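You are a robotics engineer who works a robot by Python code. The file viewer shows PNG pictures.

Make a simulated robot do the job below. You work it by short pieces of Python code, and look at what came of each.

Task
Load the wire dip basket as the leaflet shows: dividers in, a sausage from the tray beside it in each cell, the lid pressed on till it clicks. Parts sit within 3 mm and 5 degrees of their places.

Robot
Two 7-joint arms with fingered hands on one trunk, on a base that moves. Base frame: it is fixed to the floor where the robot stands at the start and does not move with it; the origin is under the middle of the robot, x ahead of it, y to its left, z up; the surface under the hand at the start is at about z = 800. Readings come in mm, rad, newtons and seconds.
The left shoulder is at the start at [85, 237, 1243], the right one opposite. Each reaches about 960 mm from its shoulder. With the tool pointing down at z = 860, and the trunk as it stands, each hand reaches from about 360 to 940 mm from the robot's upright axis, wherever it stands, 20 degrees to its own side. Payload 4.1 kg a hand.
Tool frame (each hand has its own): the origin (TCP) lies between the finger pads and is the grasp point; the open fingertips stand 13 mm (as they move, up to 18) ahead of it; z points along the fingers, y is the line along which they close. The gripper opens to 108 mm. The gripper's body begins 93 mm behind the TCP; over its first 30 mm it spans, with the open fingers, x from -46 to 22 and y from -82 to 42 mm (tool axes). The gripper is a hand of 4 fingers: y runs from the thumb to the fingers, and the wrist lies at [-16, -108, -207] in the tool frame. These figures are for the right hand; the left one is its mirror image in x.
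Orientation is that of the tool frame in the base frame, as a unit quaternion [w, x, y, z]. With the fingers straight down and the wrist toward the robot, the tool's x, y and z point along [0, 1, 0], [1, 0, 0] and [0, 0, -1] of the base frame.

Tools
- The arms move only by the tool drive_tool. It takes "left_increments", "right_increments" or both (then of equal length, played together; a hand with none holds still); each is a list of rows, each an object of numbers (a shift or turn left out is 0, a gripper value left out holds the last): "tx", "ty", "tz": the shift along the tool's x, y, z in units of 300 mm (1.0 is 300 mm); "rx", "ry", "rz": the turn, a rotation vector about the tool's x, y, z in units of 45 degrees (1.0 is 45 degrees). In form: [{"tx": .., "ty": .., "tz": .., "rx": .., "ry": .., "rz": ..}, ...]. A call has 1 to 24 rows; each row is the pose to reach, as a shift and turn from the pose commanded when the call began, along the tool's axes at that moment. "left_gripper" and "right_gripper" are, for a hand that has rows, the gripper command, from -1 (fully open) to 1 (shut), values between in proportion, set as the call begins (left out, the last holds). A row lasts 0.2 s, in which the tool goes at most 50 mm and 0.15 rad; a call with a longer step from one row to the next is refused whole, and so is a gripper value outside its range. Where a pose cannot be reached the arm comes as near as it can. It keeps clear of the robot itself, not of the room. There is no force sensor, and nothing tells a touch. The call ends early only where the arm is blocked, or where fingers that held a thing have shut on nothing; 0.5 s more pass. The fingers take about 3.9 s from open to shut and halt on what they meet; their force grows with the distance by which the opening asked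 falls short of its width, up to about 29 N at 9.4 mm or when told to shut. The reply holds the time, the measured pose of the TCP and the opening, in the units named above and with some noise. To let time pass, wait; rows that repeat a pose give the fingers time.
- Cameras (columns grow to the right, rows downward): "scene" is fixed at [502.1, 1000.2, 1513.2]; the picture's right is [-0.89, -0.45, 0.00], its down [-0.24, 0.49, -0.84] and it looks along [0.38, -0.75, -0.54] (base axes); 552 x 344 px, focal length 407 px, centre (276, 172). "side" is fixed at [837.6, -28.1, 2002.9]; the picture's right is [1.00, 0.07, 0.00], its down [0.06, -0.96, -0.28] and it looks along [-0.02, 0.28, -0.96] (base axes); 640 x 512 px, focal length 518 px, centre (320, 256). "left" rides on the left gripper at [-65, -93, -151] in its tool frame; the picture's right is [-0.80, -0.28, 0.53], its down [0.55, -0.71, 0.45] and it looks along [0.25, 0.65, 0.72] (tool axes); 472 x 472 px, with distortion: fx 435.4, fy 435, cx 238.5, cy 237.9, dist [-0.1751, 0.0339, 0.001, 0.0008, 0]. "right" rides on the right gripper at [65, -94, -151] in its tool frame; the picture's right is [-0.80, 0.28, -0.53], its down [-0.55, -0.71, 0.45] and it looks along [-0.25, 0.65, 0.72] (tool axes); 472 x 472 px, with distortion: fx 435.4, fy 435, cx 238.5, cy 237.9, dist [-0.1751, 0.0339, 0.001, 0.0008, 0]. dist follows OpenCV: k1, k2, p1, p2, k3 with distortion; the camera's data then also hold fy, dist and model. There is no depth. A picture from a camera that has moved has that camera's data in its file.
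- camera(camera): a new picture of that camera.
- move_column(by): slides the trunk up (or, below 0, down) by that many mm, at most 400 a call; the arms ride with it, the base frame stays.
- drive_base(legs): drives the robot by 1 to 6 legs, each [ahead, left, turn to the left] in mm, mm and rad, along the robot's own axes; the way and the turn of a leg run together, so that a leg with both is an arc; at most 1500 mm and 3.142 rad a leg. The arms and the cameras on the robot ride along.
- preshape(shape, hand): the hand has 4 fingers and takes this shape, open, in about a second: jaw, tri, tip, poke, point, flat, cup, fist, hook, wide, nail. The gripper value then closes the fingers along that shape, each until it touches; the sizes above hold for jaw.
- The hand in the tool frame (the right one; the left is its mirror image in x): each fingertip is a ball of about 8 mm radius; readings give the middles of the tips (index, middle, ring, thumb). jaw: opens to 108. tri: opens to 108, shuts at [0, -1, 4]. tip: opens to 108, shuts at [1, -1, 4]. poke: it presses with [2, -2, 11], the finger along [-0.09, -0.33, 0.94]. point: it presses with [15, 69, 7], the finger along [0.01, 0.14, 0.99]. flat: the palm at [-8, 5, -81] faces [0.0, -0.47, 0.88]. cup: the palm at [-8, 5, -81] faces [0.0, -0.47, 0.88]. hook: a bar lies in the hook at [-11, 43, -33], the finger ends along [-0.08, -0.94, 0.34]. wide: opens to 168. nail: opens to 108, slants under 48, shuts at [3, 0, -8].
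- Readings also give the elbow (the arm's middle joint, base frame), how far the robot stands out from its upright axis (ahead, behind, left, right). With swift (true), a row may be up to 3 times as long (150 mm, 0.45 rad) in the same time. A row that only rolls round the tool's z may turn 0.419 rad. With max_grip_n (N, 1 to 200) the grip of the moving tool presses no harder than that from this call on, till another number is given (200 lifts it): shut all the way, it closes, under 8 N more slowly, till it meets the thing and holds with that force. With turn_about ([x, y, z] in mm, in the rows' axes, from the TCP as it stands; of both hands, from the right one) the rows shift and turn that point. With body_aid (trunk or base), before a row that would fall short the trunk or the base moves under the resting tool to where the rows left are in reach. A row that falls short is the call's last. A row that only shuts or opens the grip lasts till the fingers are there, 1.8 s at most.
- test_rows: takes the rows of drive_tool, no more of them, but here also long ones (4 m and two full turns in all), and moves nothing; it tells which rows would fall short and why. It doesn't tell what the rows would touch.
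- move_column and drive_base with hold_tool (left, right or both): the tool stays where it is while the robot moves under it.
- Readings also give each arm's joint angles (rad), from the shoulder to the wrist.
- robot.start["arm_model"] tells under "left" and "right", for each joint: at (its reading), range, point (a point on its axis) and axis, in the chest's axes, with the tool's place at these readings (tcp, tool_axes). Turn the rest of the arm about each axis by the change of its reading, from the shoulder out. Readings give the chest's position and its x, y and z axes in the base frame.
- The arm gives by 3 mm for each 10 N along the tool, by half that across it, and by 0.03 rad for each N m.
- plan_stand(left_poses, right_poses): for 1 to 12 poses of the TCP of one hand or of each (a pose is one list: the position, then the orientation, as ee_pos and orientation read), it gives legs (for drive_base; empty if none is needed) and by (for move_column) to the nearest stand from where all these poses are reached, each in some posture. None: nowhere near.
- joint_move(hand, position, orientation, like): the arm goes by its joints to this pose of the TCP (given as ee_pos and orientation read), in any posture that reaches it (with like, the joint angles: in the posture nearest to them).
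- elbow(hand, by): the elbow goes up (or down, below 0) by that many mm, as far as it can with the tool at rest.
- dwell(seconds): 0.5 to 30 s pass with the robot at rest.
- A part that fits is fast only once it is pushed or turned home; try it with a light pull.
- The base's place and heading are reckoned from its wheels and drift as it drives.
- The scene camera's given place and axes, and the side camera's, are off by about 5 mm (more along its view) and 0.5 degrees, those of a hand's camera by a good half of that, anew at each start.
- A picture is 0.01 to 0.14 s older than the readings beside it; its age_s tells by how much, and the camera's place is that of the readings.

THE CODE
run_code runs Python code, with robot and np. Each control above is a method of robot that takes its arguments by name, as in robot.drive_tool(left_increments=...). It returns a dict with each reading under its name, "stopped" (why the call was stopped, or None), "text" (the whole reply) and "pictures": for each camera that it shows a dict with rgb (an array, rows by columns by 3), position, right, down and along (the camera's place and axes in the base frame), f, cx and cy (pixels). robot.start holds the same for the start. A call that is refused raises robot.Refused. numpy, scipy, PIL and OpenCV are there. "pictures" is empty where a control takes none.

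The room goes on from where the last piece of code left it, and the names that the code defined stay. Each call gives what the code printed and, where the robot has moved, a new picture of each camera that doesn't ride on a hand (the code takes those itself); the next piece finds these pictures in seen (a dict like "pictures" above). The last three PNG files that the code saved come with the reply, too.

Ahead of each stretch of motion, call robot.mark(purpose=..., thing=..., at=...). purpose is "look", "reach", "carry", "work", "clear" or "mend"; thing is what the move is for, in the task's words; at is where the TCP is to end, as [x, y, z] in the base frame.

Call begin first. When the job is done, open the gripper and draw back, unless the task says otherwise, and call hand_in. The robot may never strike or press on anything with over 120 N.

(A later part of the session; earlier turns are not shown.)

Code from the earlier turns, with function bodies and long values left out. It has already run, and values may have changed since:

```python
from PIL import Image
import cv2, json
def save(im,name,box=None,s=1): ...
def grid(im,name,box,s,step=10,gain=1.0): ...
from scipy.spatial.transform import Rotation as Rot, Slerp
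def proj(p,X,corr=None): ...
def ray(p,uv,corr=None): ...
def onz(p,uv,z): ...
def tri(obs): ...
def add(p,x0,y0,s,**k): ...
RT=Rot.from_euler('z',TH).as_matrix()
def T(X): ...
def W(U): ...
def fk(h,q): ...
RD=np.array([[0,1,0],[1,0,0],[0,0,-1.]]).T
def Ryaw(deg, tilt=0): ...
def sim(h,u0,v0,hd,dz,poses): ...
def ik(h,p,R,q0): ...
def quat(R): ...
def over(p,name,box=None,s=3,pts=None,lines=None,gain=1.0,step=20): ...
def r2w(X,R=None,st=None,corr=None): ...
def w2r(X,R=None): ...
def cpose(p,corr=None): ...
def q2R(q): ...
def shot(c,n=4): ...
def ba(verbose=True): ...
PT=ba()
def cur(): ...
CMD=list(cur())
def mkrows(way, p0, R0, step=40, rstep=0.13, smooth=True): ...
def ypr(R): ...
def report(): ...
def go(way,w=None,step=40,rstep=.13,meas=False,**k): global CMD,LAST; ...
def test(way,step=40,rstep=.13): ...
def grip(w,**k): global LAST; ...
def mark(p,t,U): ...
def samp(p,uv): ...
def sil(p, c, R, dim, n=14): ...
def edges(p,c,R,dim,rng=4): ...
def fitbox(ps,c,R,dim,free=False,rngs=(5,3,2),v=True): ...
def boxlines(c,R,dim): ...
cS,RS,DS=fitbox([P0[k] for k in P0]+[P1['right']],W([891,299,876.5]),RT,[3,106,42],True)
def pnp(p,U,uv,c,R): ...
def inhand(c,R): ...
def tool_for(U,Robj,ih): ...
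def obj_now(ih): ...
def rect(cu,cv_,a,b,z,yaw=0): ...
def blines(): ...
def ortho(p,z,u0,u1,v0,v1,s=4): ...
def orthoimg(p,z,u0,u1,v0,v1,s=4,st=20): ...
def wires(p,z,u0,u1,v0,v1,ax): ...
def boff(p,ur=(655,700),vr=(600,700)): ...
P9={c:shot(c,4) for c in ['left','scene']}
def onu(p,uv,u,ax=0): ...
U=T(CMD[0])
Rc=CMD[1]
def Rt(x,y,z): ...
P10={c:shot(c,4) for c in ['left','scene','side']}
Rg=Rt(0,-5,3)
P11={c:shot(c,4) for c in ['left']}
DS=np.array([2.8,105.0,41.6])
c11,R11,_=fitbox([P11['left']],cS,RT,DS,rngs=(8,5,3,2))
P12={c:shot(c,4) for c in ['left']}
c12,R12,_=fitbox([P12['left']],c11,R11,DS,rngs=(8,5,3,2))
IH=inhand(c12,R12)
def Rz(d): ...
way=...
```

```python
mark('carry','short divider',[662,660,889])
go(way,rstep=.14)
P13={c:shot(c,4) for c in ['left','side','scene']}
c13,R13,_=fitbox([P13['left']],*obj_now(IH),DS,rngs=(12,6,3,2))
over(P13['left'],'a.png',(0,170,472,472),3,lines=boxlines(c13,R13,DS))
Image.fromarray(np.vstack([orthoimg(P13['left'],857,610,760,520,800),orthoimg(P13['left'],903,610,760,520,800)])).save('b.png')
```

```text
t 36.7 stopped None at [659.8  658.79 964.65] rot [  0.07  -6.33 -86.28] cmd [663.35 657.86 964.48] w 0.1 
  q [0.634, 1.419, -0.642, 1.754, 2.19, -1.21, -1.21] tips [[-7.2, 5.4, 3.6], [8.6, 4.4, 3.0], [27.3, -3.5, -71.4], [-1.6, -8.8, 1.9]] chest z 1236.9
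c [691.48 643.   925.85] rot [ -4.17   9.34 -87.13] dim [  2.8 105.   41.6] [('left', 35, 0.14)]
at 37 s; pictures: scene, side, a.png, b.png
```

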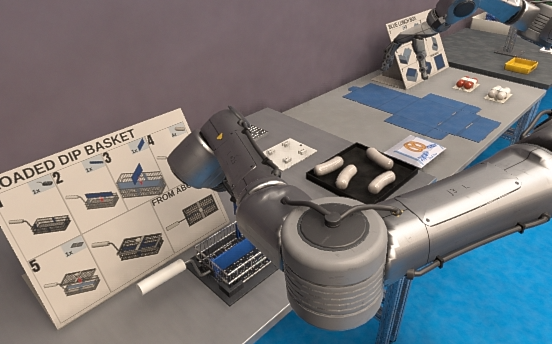

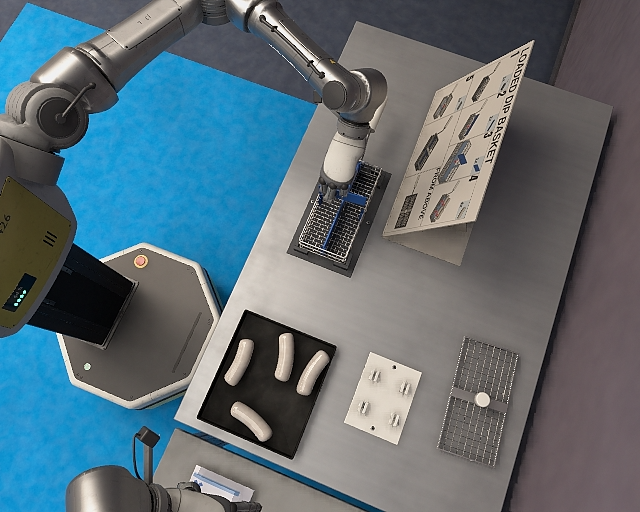

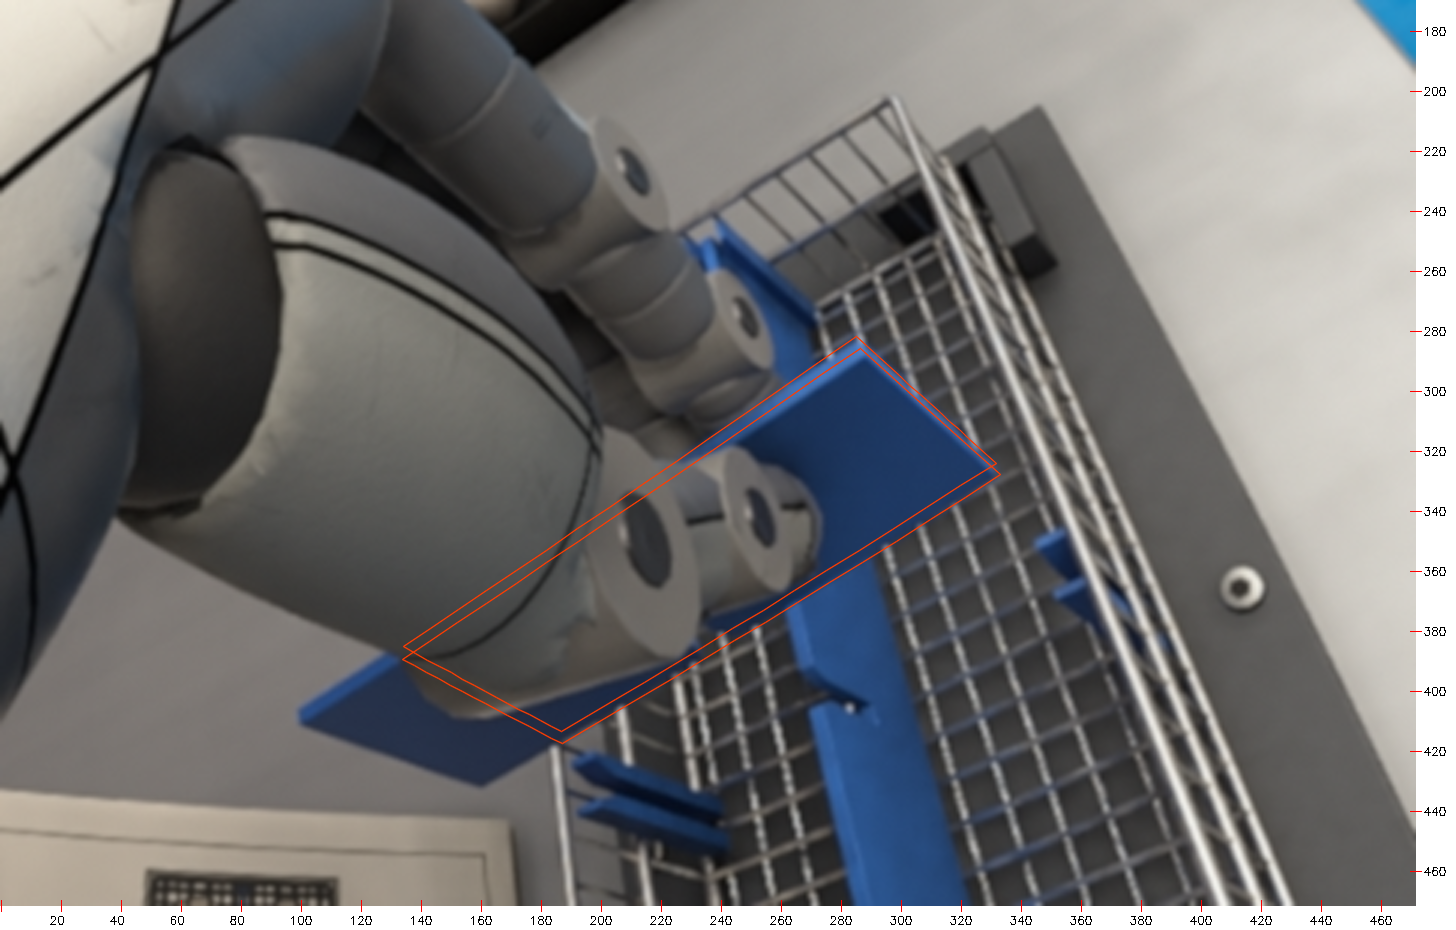

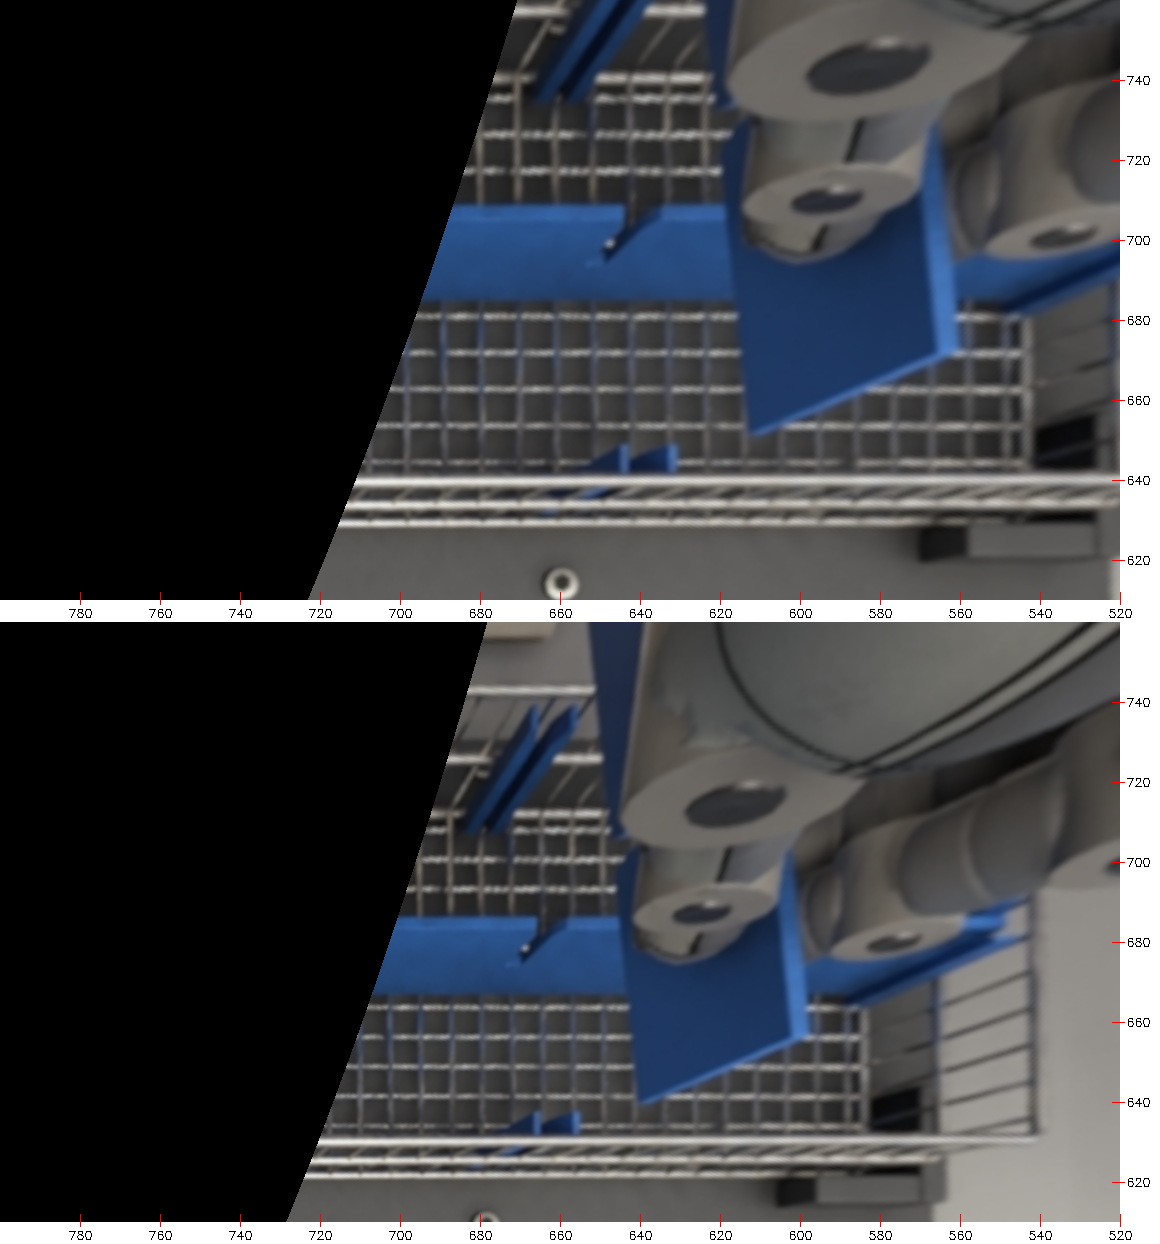

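```python
def edges(p,c,R,dim,rng=4):
    out=[]; H,Wd=p['rgb'].shape[:2]; oc,Rc=cpose(p)
    BL=lambda c:(c[...,2]-c[...,0])/(c[...,2]+c[...,0]+10)
    for u,e in sil(p,c,R,dim):
        X=c+R@(u*dim/2); v=(X-oc)@Rc
        if v[2]<=0 or np.hypot(*v[:2])>v[2]: continue
        a=proj(p,X); t=proj(p,X+R@e)-a; t/=np.linalg.norm(t); nn=np.array([t[1],-t[0]])
        if nn@(a-proj(p,c+R@(u*e*dim/2)))<0: nn=-nn
        if not(4<a[0]<Wd-5 and 4<a[1]<H-5): continue
        s=np.arange(-rng,rng+.01,.25); bl=BL(samp(p,a+s[:,None]*nn))
        k=np.where((bl[:-1]>.2)&(bl[1:]<=.2))[0]
        if not len(k): continue
        s0=s[k[np.argmin(abs(s[k]))]]; hw=2.5 if p['name']!='side' else 1.75
        s=s0+np.arange(-hw,hw+.01,.25); col=samp(p,a+s[:,None]*nn); ci,co=col[0],col[-1]
        if BL(ci)<.24 or BL(co)>.15: continue
        al=(col-co)@(ci-co)/((ci-co)@(ci-co)); k=np.where((al[:-1]>.5)&(al[1:]<=.5))[0]
        if len(k)!=1: continue
        k=k[0]; se=s[k]+.25*(al[k]-.5)/(al[k]-al[k+1]); out.append((u,a+se*nn,nn))
    return out
uv=np.array([(856,338),(997,477),(482,788),(299,723),(298,709)])/3-.5+[0,170]
c13,R13=pnp(P13['left'],np.array([(1,-1,1),(-1,-1,-1),(-1,1,-1),(-1,1,1),(1,1,1)])*DS/2,uv,*obj_now(IH))
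c13,R13,_=fitbox([P13['left']],c13,R13,DS)
fitbox([P13['left'],P13['side']],c13,R13,DS,True,rngs=(3,2))
over(P13['left'],'a.png',(80,260,420,472),4,lines=boxlines(c13,R13,DS),gain=1.3)
over(P13['side'],'b.png',(305,170,380,235),12,lines=boxlines(c13,R13,DS))
o=boff(P13['left'],(650,680),(620,690))
for v in(550,620,665): print(v,wires(P13['left'],857,648,684,v,v+24,0))
Image.fromarray(orthoimg(P13['left'],902,620,750,630,690,8,5)).save('c.png')
```

```text
c [683.84 663.29 954.62] rot [ -0.35  -0.54 -84.17] dim [  2.8 105.   41.6] [('left', 76, 0.19)]
c [687.35 660.2  949.82] rot [ -1.06   0.48 -84.75] dim [  2.32 109.72  42.72] [('left', 76, 0.13), ('side', 43, 0.68)]
grid offset [-0.25 -0.25 -0.25 -0.25] [2.04 2.22 2.1  1.68 2.06 2.14]
550 [680.8 671.7 662.6 653.5]
620 [680.9 671.9 662.8 653.6]
665 [681.  671.9 662.8 653.7]
at 37 s; pictures: a.png, b.png, c.png
```

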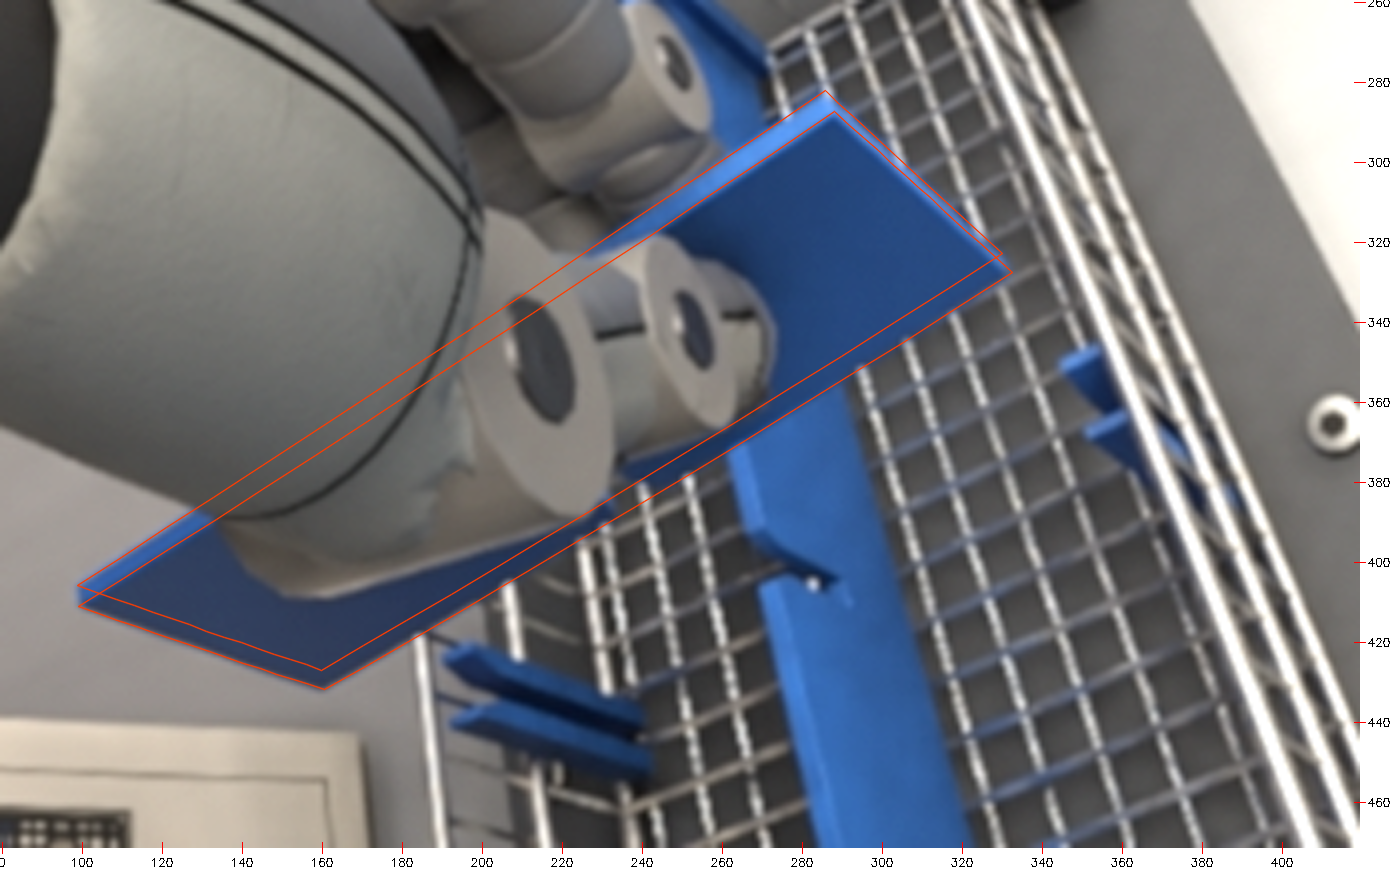

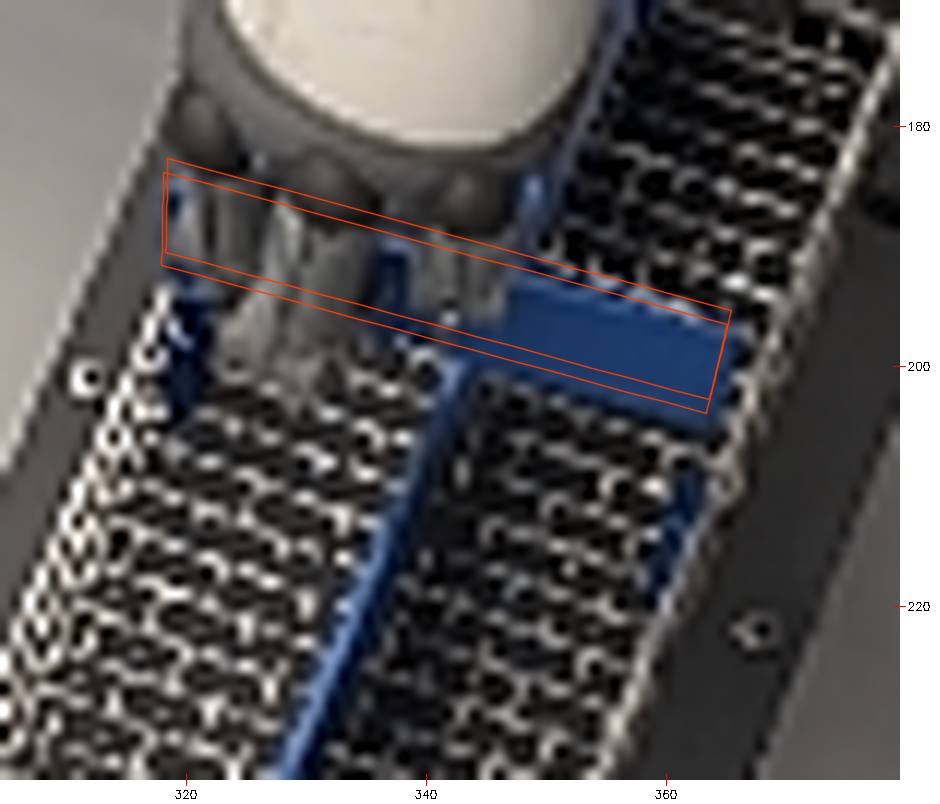

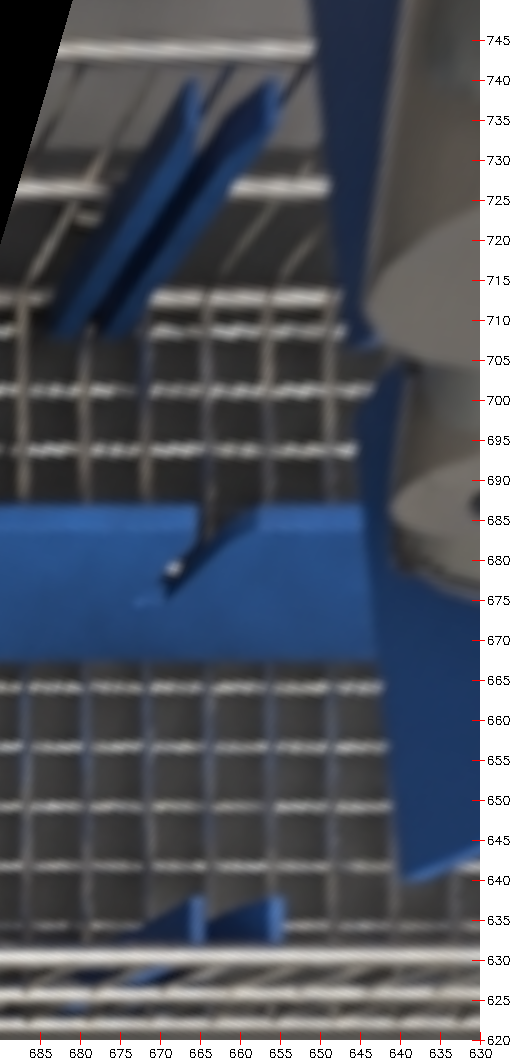

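```python
print(T(onz(P9['left'],(43.5,426),899.5)),T(onz(P9['left'],(433.5,205.5),899.5)))
DS=np.array([3,107.0,42.0])
c13,R13,_=fitbox([P13['left']],c13,R13,DS)
IH=inhand(c13,R13); RS9=Rz(-90)@RT
go([tool_for([686.2,660.8,930],RS9,IH)],step=9,rstep=.04)
P14={c:shot(c,4) for c in ['left','side']}
c14,R14,_=fitbox([P14['left']],*obj_now(IH),DS,rngs=(6,3,2))
o=boff(P14['left'],(650,680),(670,700))
over(P14['left'],'a.png',(80,260,420,472),4,lines=boxlines(c14,R14,DS),gain=1.3)
over(P14['side'],'b.png',(305,170,380,235),12,lines=boxlines(c14,R14,DS)+[rect(686.2,661,112,236,904.5)])
Image.fromarray(orthoimg(P14['left'],902,620,750,630,690,8,5)).save('c.png')
```

```text
[686.59 780.94 899.5 ] [686.87 547.24 899.5 ]
c [685.65 661.44 951.83] rot [ -0.45  -0.36 -84.25] dim [  3. 107.  42.] [('left', 76, 0.17)]
t 37.8 stopped None at [661.13 659.22 945.05] rot [  0.85  -6.24 -92.25] cmd [663.55 659.39 942.46] w 0.1 
  q [0.637, 1.365, -0.651, 1.703, 2.171, -1.279, -1.312] tips [[-7.7, 4.6, 3.4], [8.6, 4.4, 3.0], [27.3, -3.5, -71.4], [-1.6, -8.8, 1.9]] chest z 1236.9
c [687.44 658.76 931.03] rot [ -0.28   0.23 -91.12] dim [  3. 107.  42.] [('left', 73, 0.18)]
grid offset [0.55 0.55 0.55 0.65] [2.48 2.36 2.34]
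at 38 s; pictures: scene, side, a.png, b.png, c.png
```

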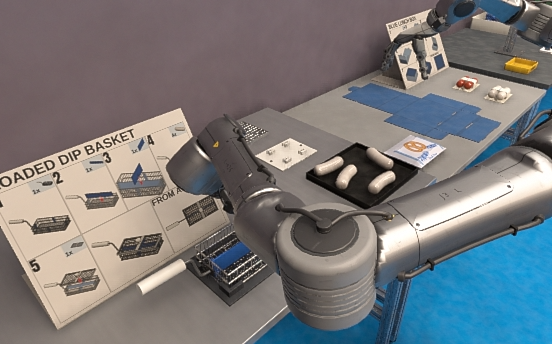

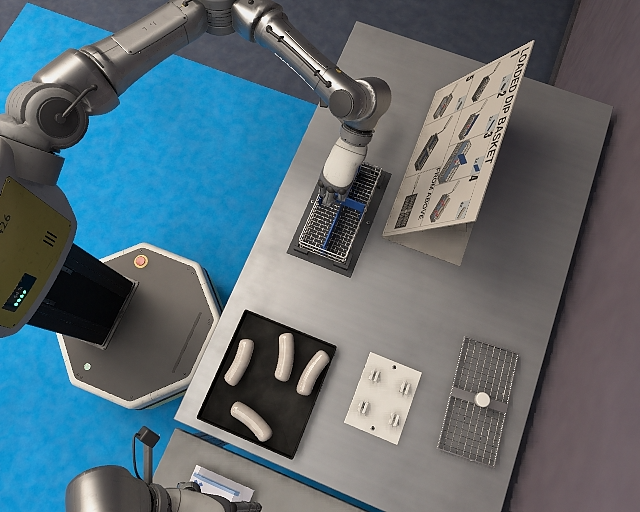

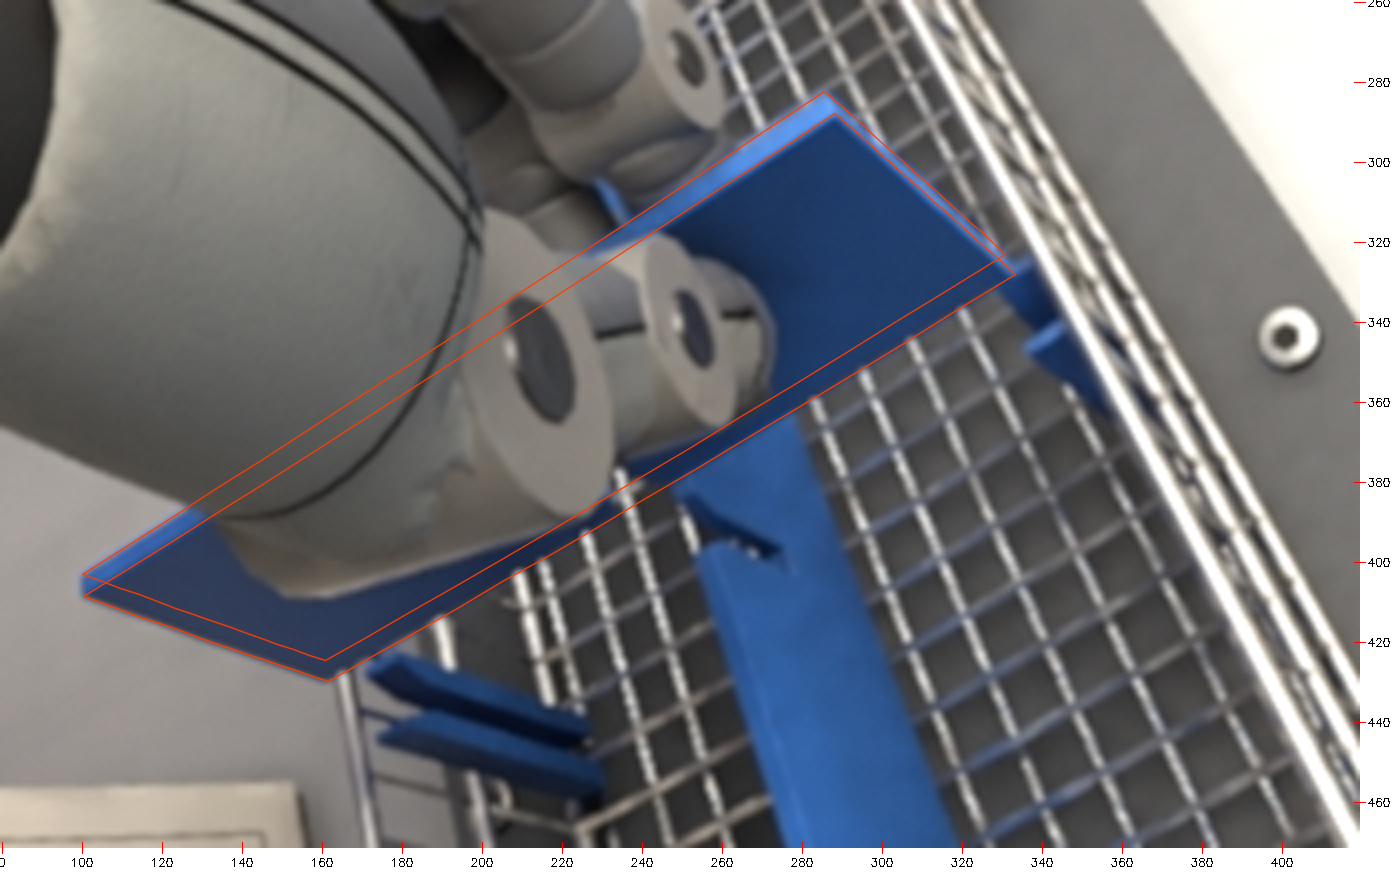

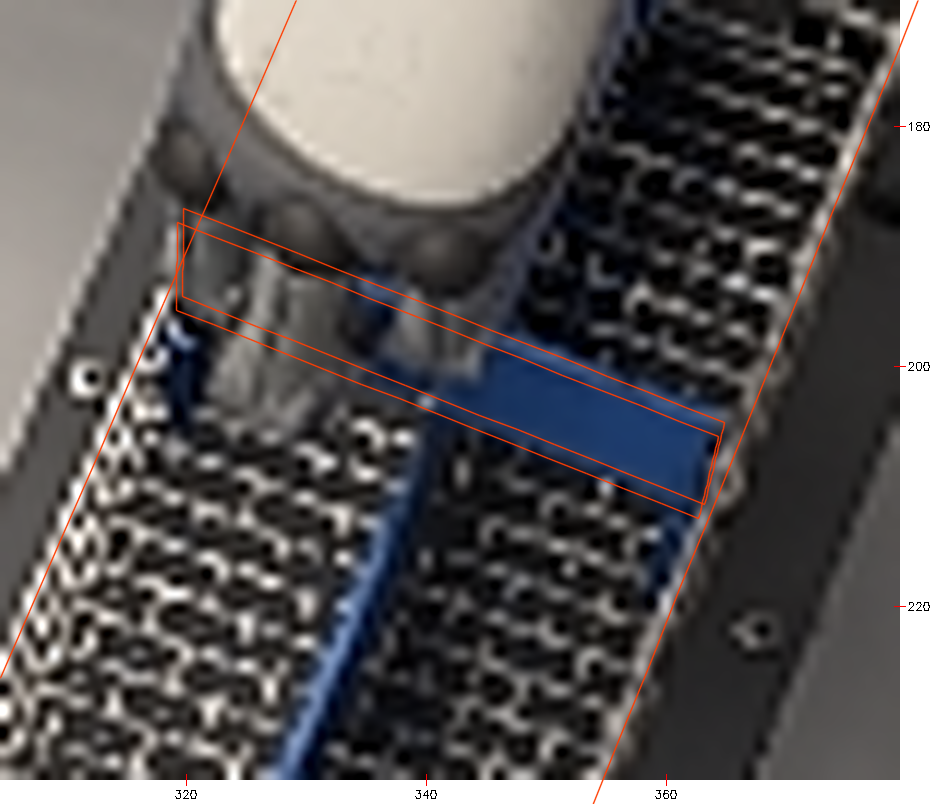

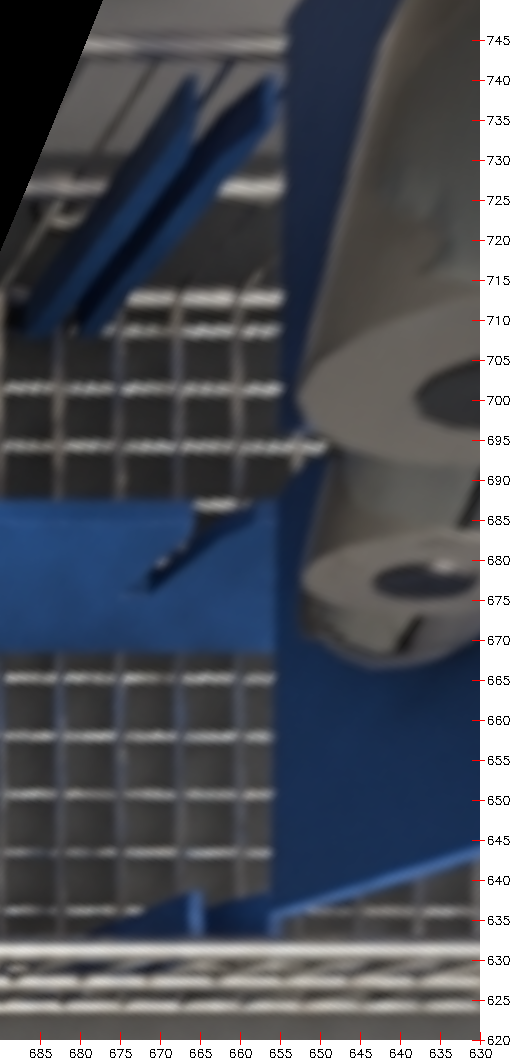

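```python
IH=inhand(c14,R14)
go([tool_for([687.0,660.9,928],RS9,IH)+(3,),tool_for([687.0,660.9,914],RS9,IH)],step=5)
P15={c:shot(c,4) for c in ['left']}
c15,R15,_=fitbox([P15['left']],*obj_now(IH),DS,rngs=(6,3,2))
o=boff(P15['left'],(650,680),(670,700))
over(P15['left'],'a.png',(80,260,420,472),4,lines=boxlines(c15,R15,DS)[:1],gain=1.5)
```

```text
t 39.3 stopped None at [660.9  658.62 928.35] rot [  1.41  -6.5  -91.11] cmd [663.06 661.11 925.32] w 0.1 
  q [0.611, 1.353, -0.653, 1.698, 2.155, -1.243, -1.325] tips [[-5.6, 7.4, 4.9], [11.3, 5.1, 2.4], [27.3, -3.5, -71.4], [-0.8, -7.2, 2.3]] chest z 1236.9
c [680.79 677.5  939.24] rot [ -1.52  -4.43 -90.95] dim [  3. 107.  42.] [('left', 33, 0.18)]
grid offset [0.65 0.55 0.55 0.55] [3.86 3.74]
at 39 s; pictures: scene, side, a.png
```

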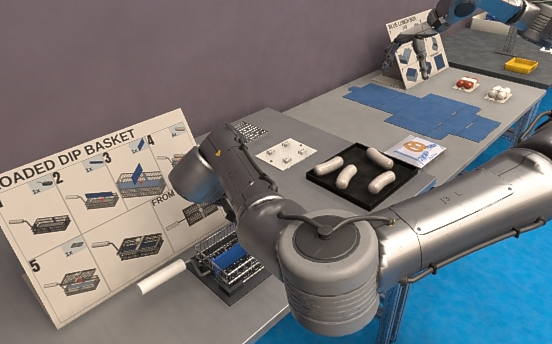

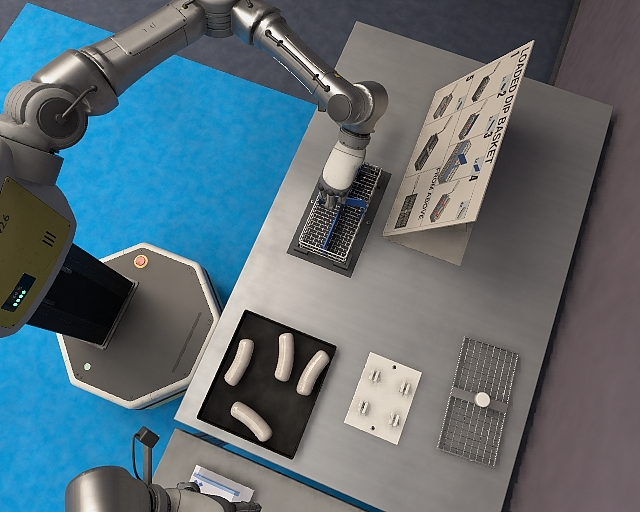

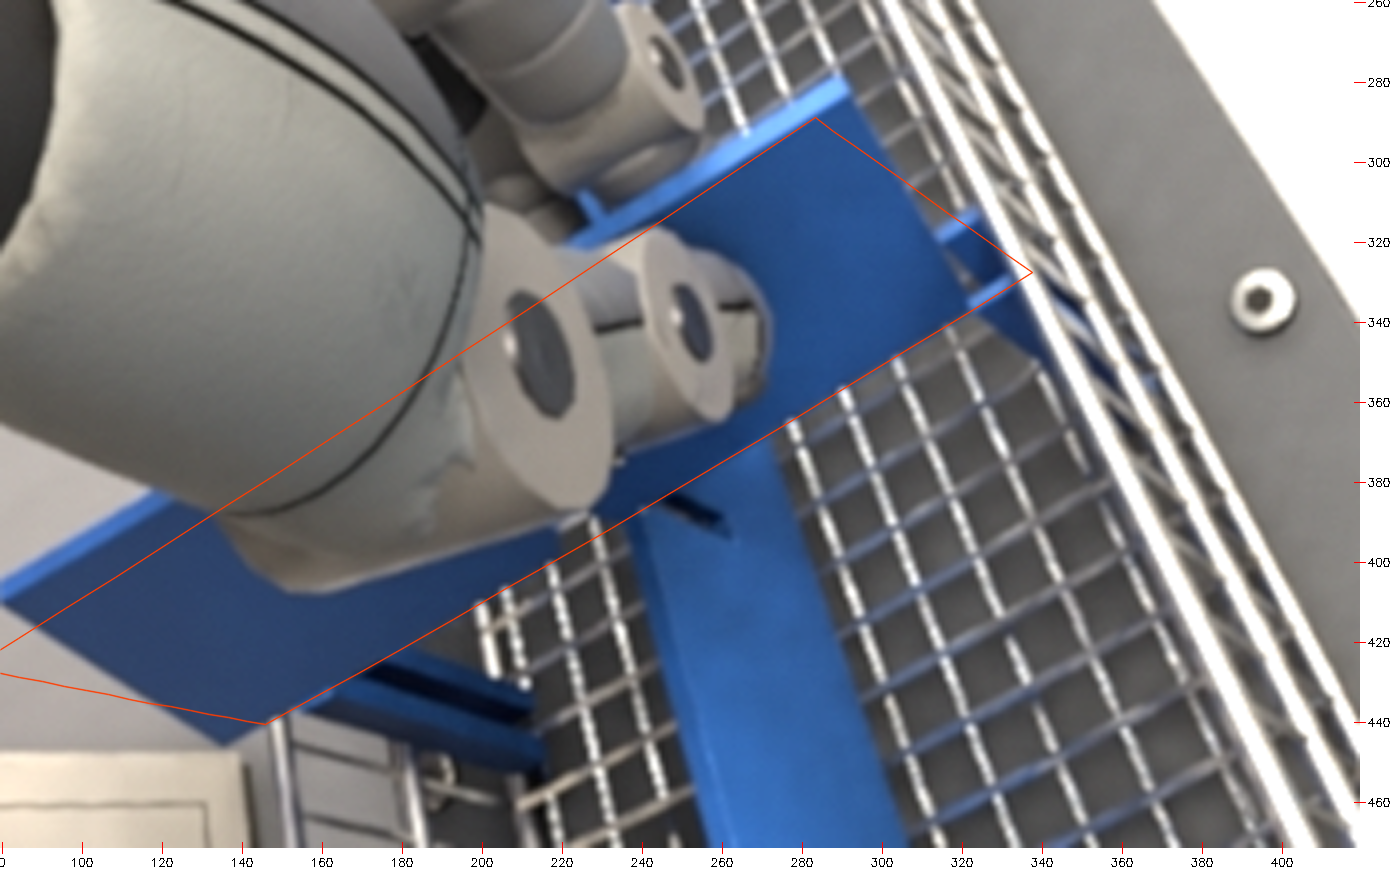

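```python
uv=np.array([(841,68),(972,312),(226,748),(-5,598),(-3,580)])/4-.5+[80,260]
c15,R15=pnp(P15['left'],np.array([(1,-1,1),(-1,-1,-1),(-1,1,-1),(-1,1,1),(1,1,1)])*DS/2,uv,*obj_now(IH))
c15,R15,_=fitbox([P15['left']],c15,R15,DS)
for sy in(-1,-.1,0,1): print(T(c15+R15@(np.array([0,sy,-1])*DS/2)))
over(P15['left'],'a.png',(60,260,400,472),4,lines=boxlines(c15,R15,DS)[:1],gain=1.5)
P15['side']=shot('side');P15['scene']=shot('scene')
over(P15['side'],'b.png',(305,170,380,235),12,lines=boxlines(c15,R15,DS))
Image.fromarray(orthoimg(P15['left'],902,620,750,630,690,8,5)).save('c.png')
```

```text
c [688.77 663.94 922.46] rot [ 11.71   3.74 -81.97] dim [  3. 107.  42.] [('left', 66, 0.12)]
[640.83 659.25 891.1 ]
[687.61 665.2  900.85]
[692.81 665.86 901.94]
[744.78 672.48 912.77]
at 39 s; pictures: a.png, b.png, c.png
```

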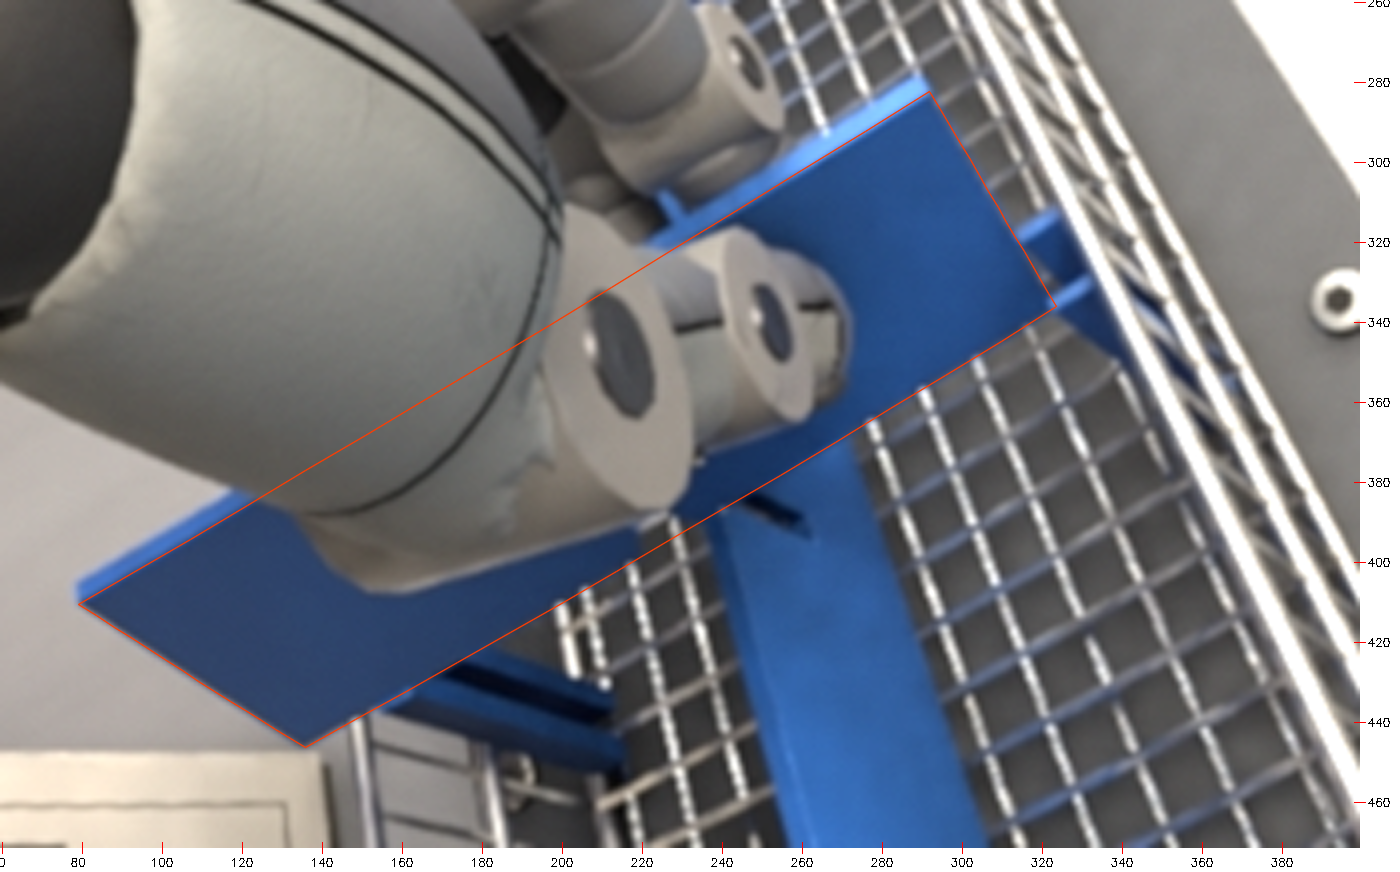

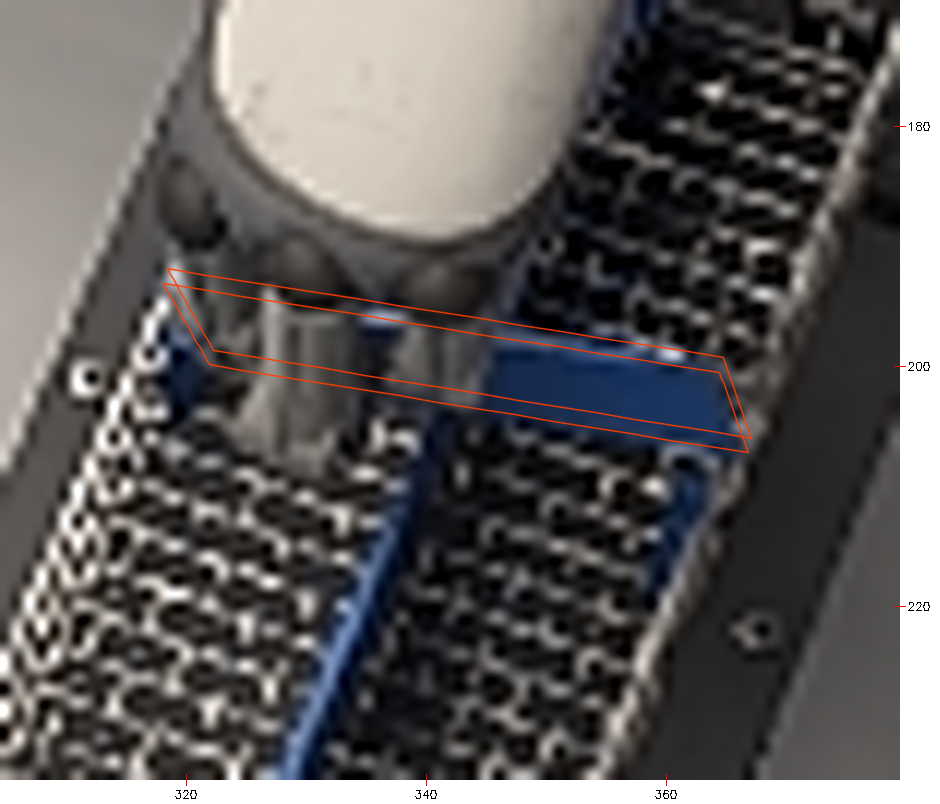

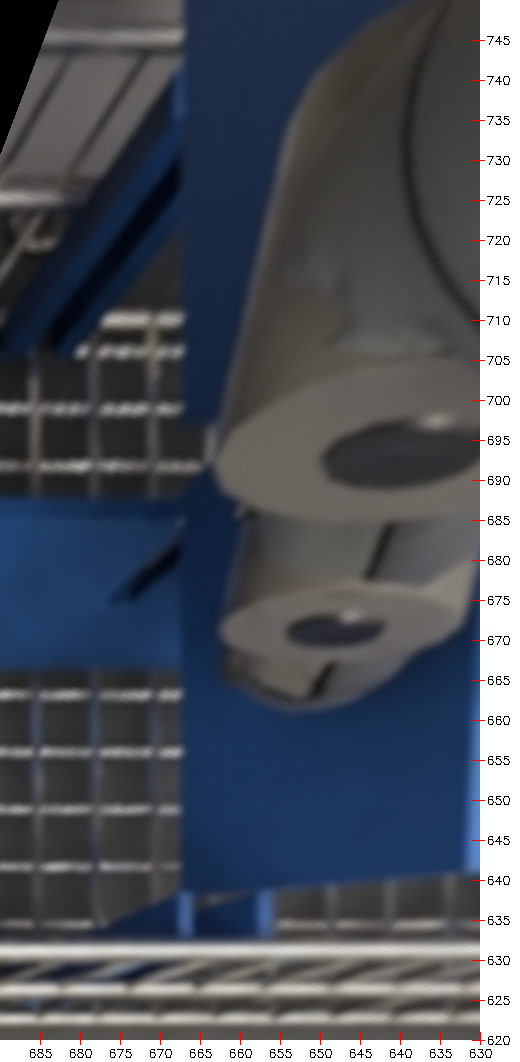

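```python
def blob(p,X,r=9):
    a=proj(p,X); g=np.mgrid[-r-4:r+4.01:.5,-r-4:r+4.01:.5].transpose(1,2,0); im=samp(p,a+g).mean(-1); m=im>(np.median(im[0])+im.max())/2-15
    (x,y),rad=cv2.minEnclosingCircle(g[m].astype(np.float32)); return T(onz(p,a+[x,y],854))
for P_ in(P13,P14,P15): print(blob(P_['left'],PT['bs1']))
IH=inhand(c15,R15)
def Rs(pitch,tilt=0,yaw=0): return RT@Rot.from_euler('xyz',[pitch,tilt,-90+yaw],degrees=True).as_matrix()
def by_corner(U,R,ih): return tool_for(np.array(U)+T(R@(np.array([0,1,1])*DS/2)),R,ih)
way=[tool_for(T(c15)+[0,0,8],R15,IH),by_corner([635,662.2,907],Rs(6.5,1,1),IH)]
print(way[-1][0],ypr(way[-1][1]))
mark('mend','short divider',way[-1][0])
go(way,step=5,rstep=.04)
P16={c:shot(c,4) for c in ['left']}
c16,R16,_=fitbox([P16['left']],*obj_now(IH),DS,rngs=(14,8,5,3,2))
o=boff(P16['left'],(650,680),(670,700)); print(blob(P16['left'],PT['bs1']))
over(P16['left'],'a.png',(60,260,400,472),4,lines=boxlines(c16,R16,DS)[:1],gain=1.5)
for sy in(-1,0,1): print(T(c16+R16@(np.array([0,sy,-1])*DS/2)))
Image.fromarray(orthoimg(P16['left'],902,620,750,630,690,8,5)).save('c.png')
```

```text
[610.61 657.91 854.  ]
[611.54 658.52 854.  ]
[611.41 659.91 854.  ]
[660.27 663.06 939.07] [ -3.58  -9.82 -97.4 ]
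t 41.4 stopped None at [659.01 661.59 940.45] rot [ -3.59  -9.85 -97.46] cmd [660.27 663.06 939.07] w 0.1 
  q [0.679, 1.29, -0.656, 1.569, 2.22, -1.457, -1.388] tips [[-11.4, 4.9, 4.8], [9.3, 6.9, 3.4], [27.3, -3.5, -71.4], [-1.0, -7.9, 2.6]] chest z 1236.8
c [687.43 622.98 885.5 ] rot [  5.13  15.7  -96.06] dim [  3. 107.  42.] [('left', 47, 0.14)]
grid offset [-0.55 -0.45 -0.45 -0.45] [2.86 3.04]
[611.46 658.43 854.  ]
[637.04 635.32 860.76]
[689.89 628.41 865.36]
[742.74 621.5  869.97]
at 41 s; pictures: scene, side, a.png, c.png
```

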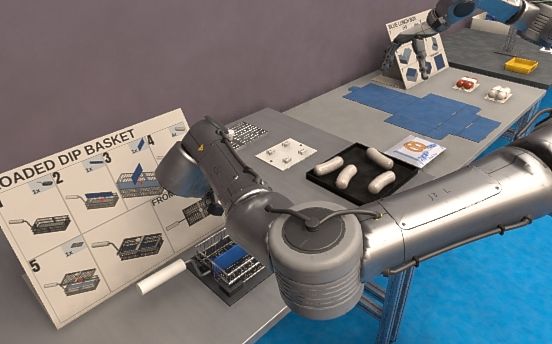

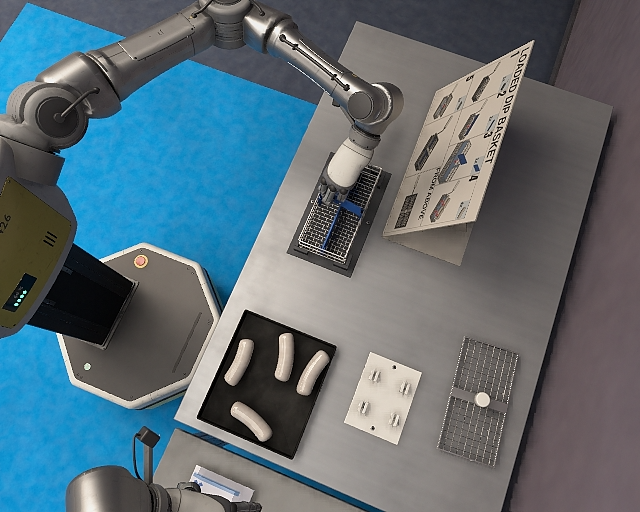

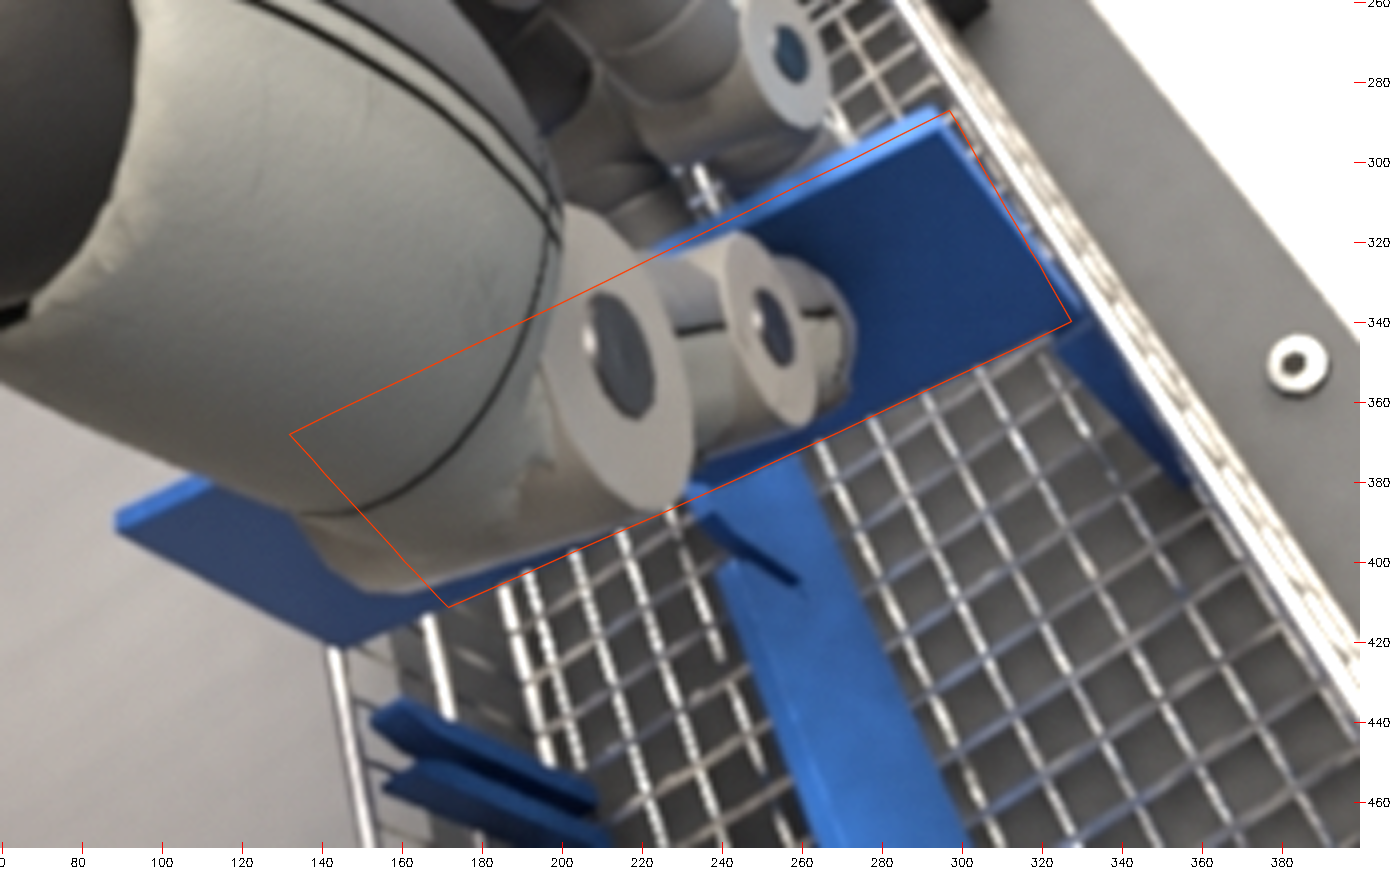

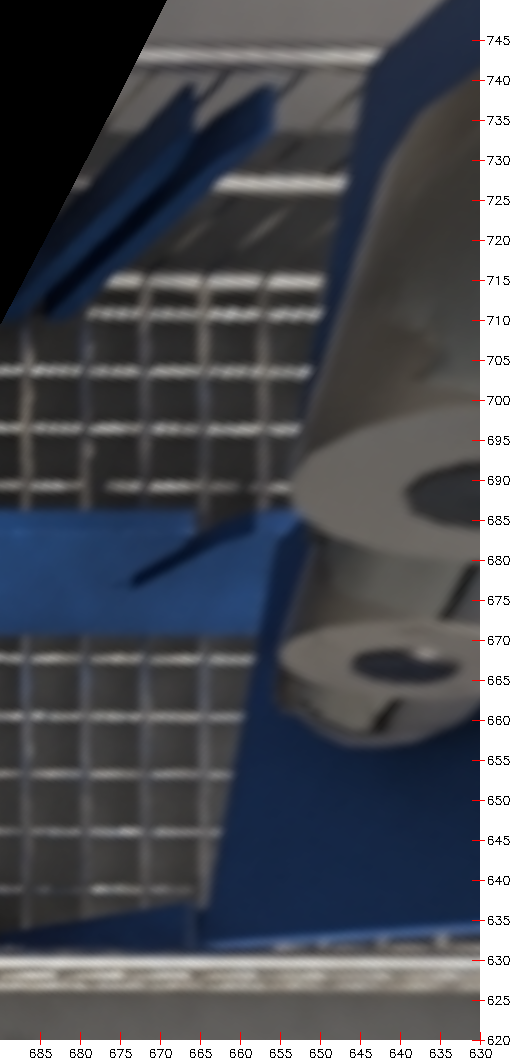

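```python
CU=np.array([(1,-1,1),(-1,-1,-1),(-1,1,-1),(-1,1,1),(1,1,1)])
uv=np.array([(931,104),(1083,318),(343,650),(115,528),(115,511)])/4-.5+[60,260]
c16,R16=pnp(P16['left'],CU*DS/2,uv,*obj_now(IH))
c16,R16,_=fitbox([P16['left']],c16,R16,DS,rngs=(3,2,2))
for sy in(-1,0,1): print(T(c16+R16@(np.array([0,sy,-1])*DS/2)))
print('cam',T(cpose(P16['left'])[0]))
P16['side']=shot('side');P16['scene']=shot('scene')
over(P16['left'],'a.png',(60,260,400,472),4,lines=boxlines(c16,R16,DS),gain=1.5)
over(P16['side'],'b.png',(305,170,380,235),12,lines=boxlines(c16,R16,DS))
for P_ in(P13,P14,P15,P16):
    print([ (z,wires(P_['left'],z,622,636,670,680,0),wires(P_['left'],z,738,750,668,674,0)) for z in(903,905)],T(cpose(P_['left'])[0]))
```

```text
c [684.42 656.04 926.32] rot [  1.85  -0.76 -99.59] dim [  3. 107.  42.] [('left', 62, 0.14)]
[632.31 664.53 903.61]
[685.04 655.65 905.34]
[737.77 646.77 907.07]
cam [ 618.17  783.44 1074.96]
[(903, array([634.2, 630.3, 625.6]), array([743.1])), (905, array([633.8, 629.9, 625.2]), array([741.5]))] [ 588.72  760.7  1102.98]
[(903, array([631.1, 627.1, 624.1]), array([743.7])), (905, array([630.7, 626.8, 623.8]), array([745.3, 742.1]))] [ 599.79  767.71 1081.77]
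[(903, array([631. , 626.2]), array([744.6])), (905, array([630.5, 625.8]), array([742.8]))] [ 595.32  768.77 1065.97]
[(903, array([629.5]), array([742.4])), (905, array([629.4]), array([741.]))] [ 618.17  783.44 1074.96]
at 41 s; pictures: a.png, b.png
```

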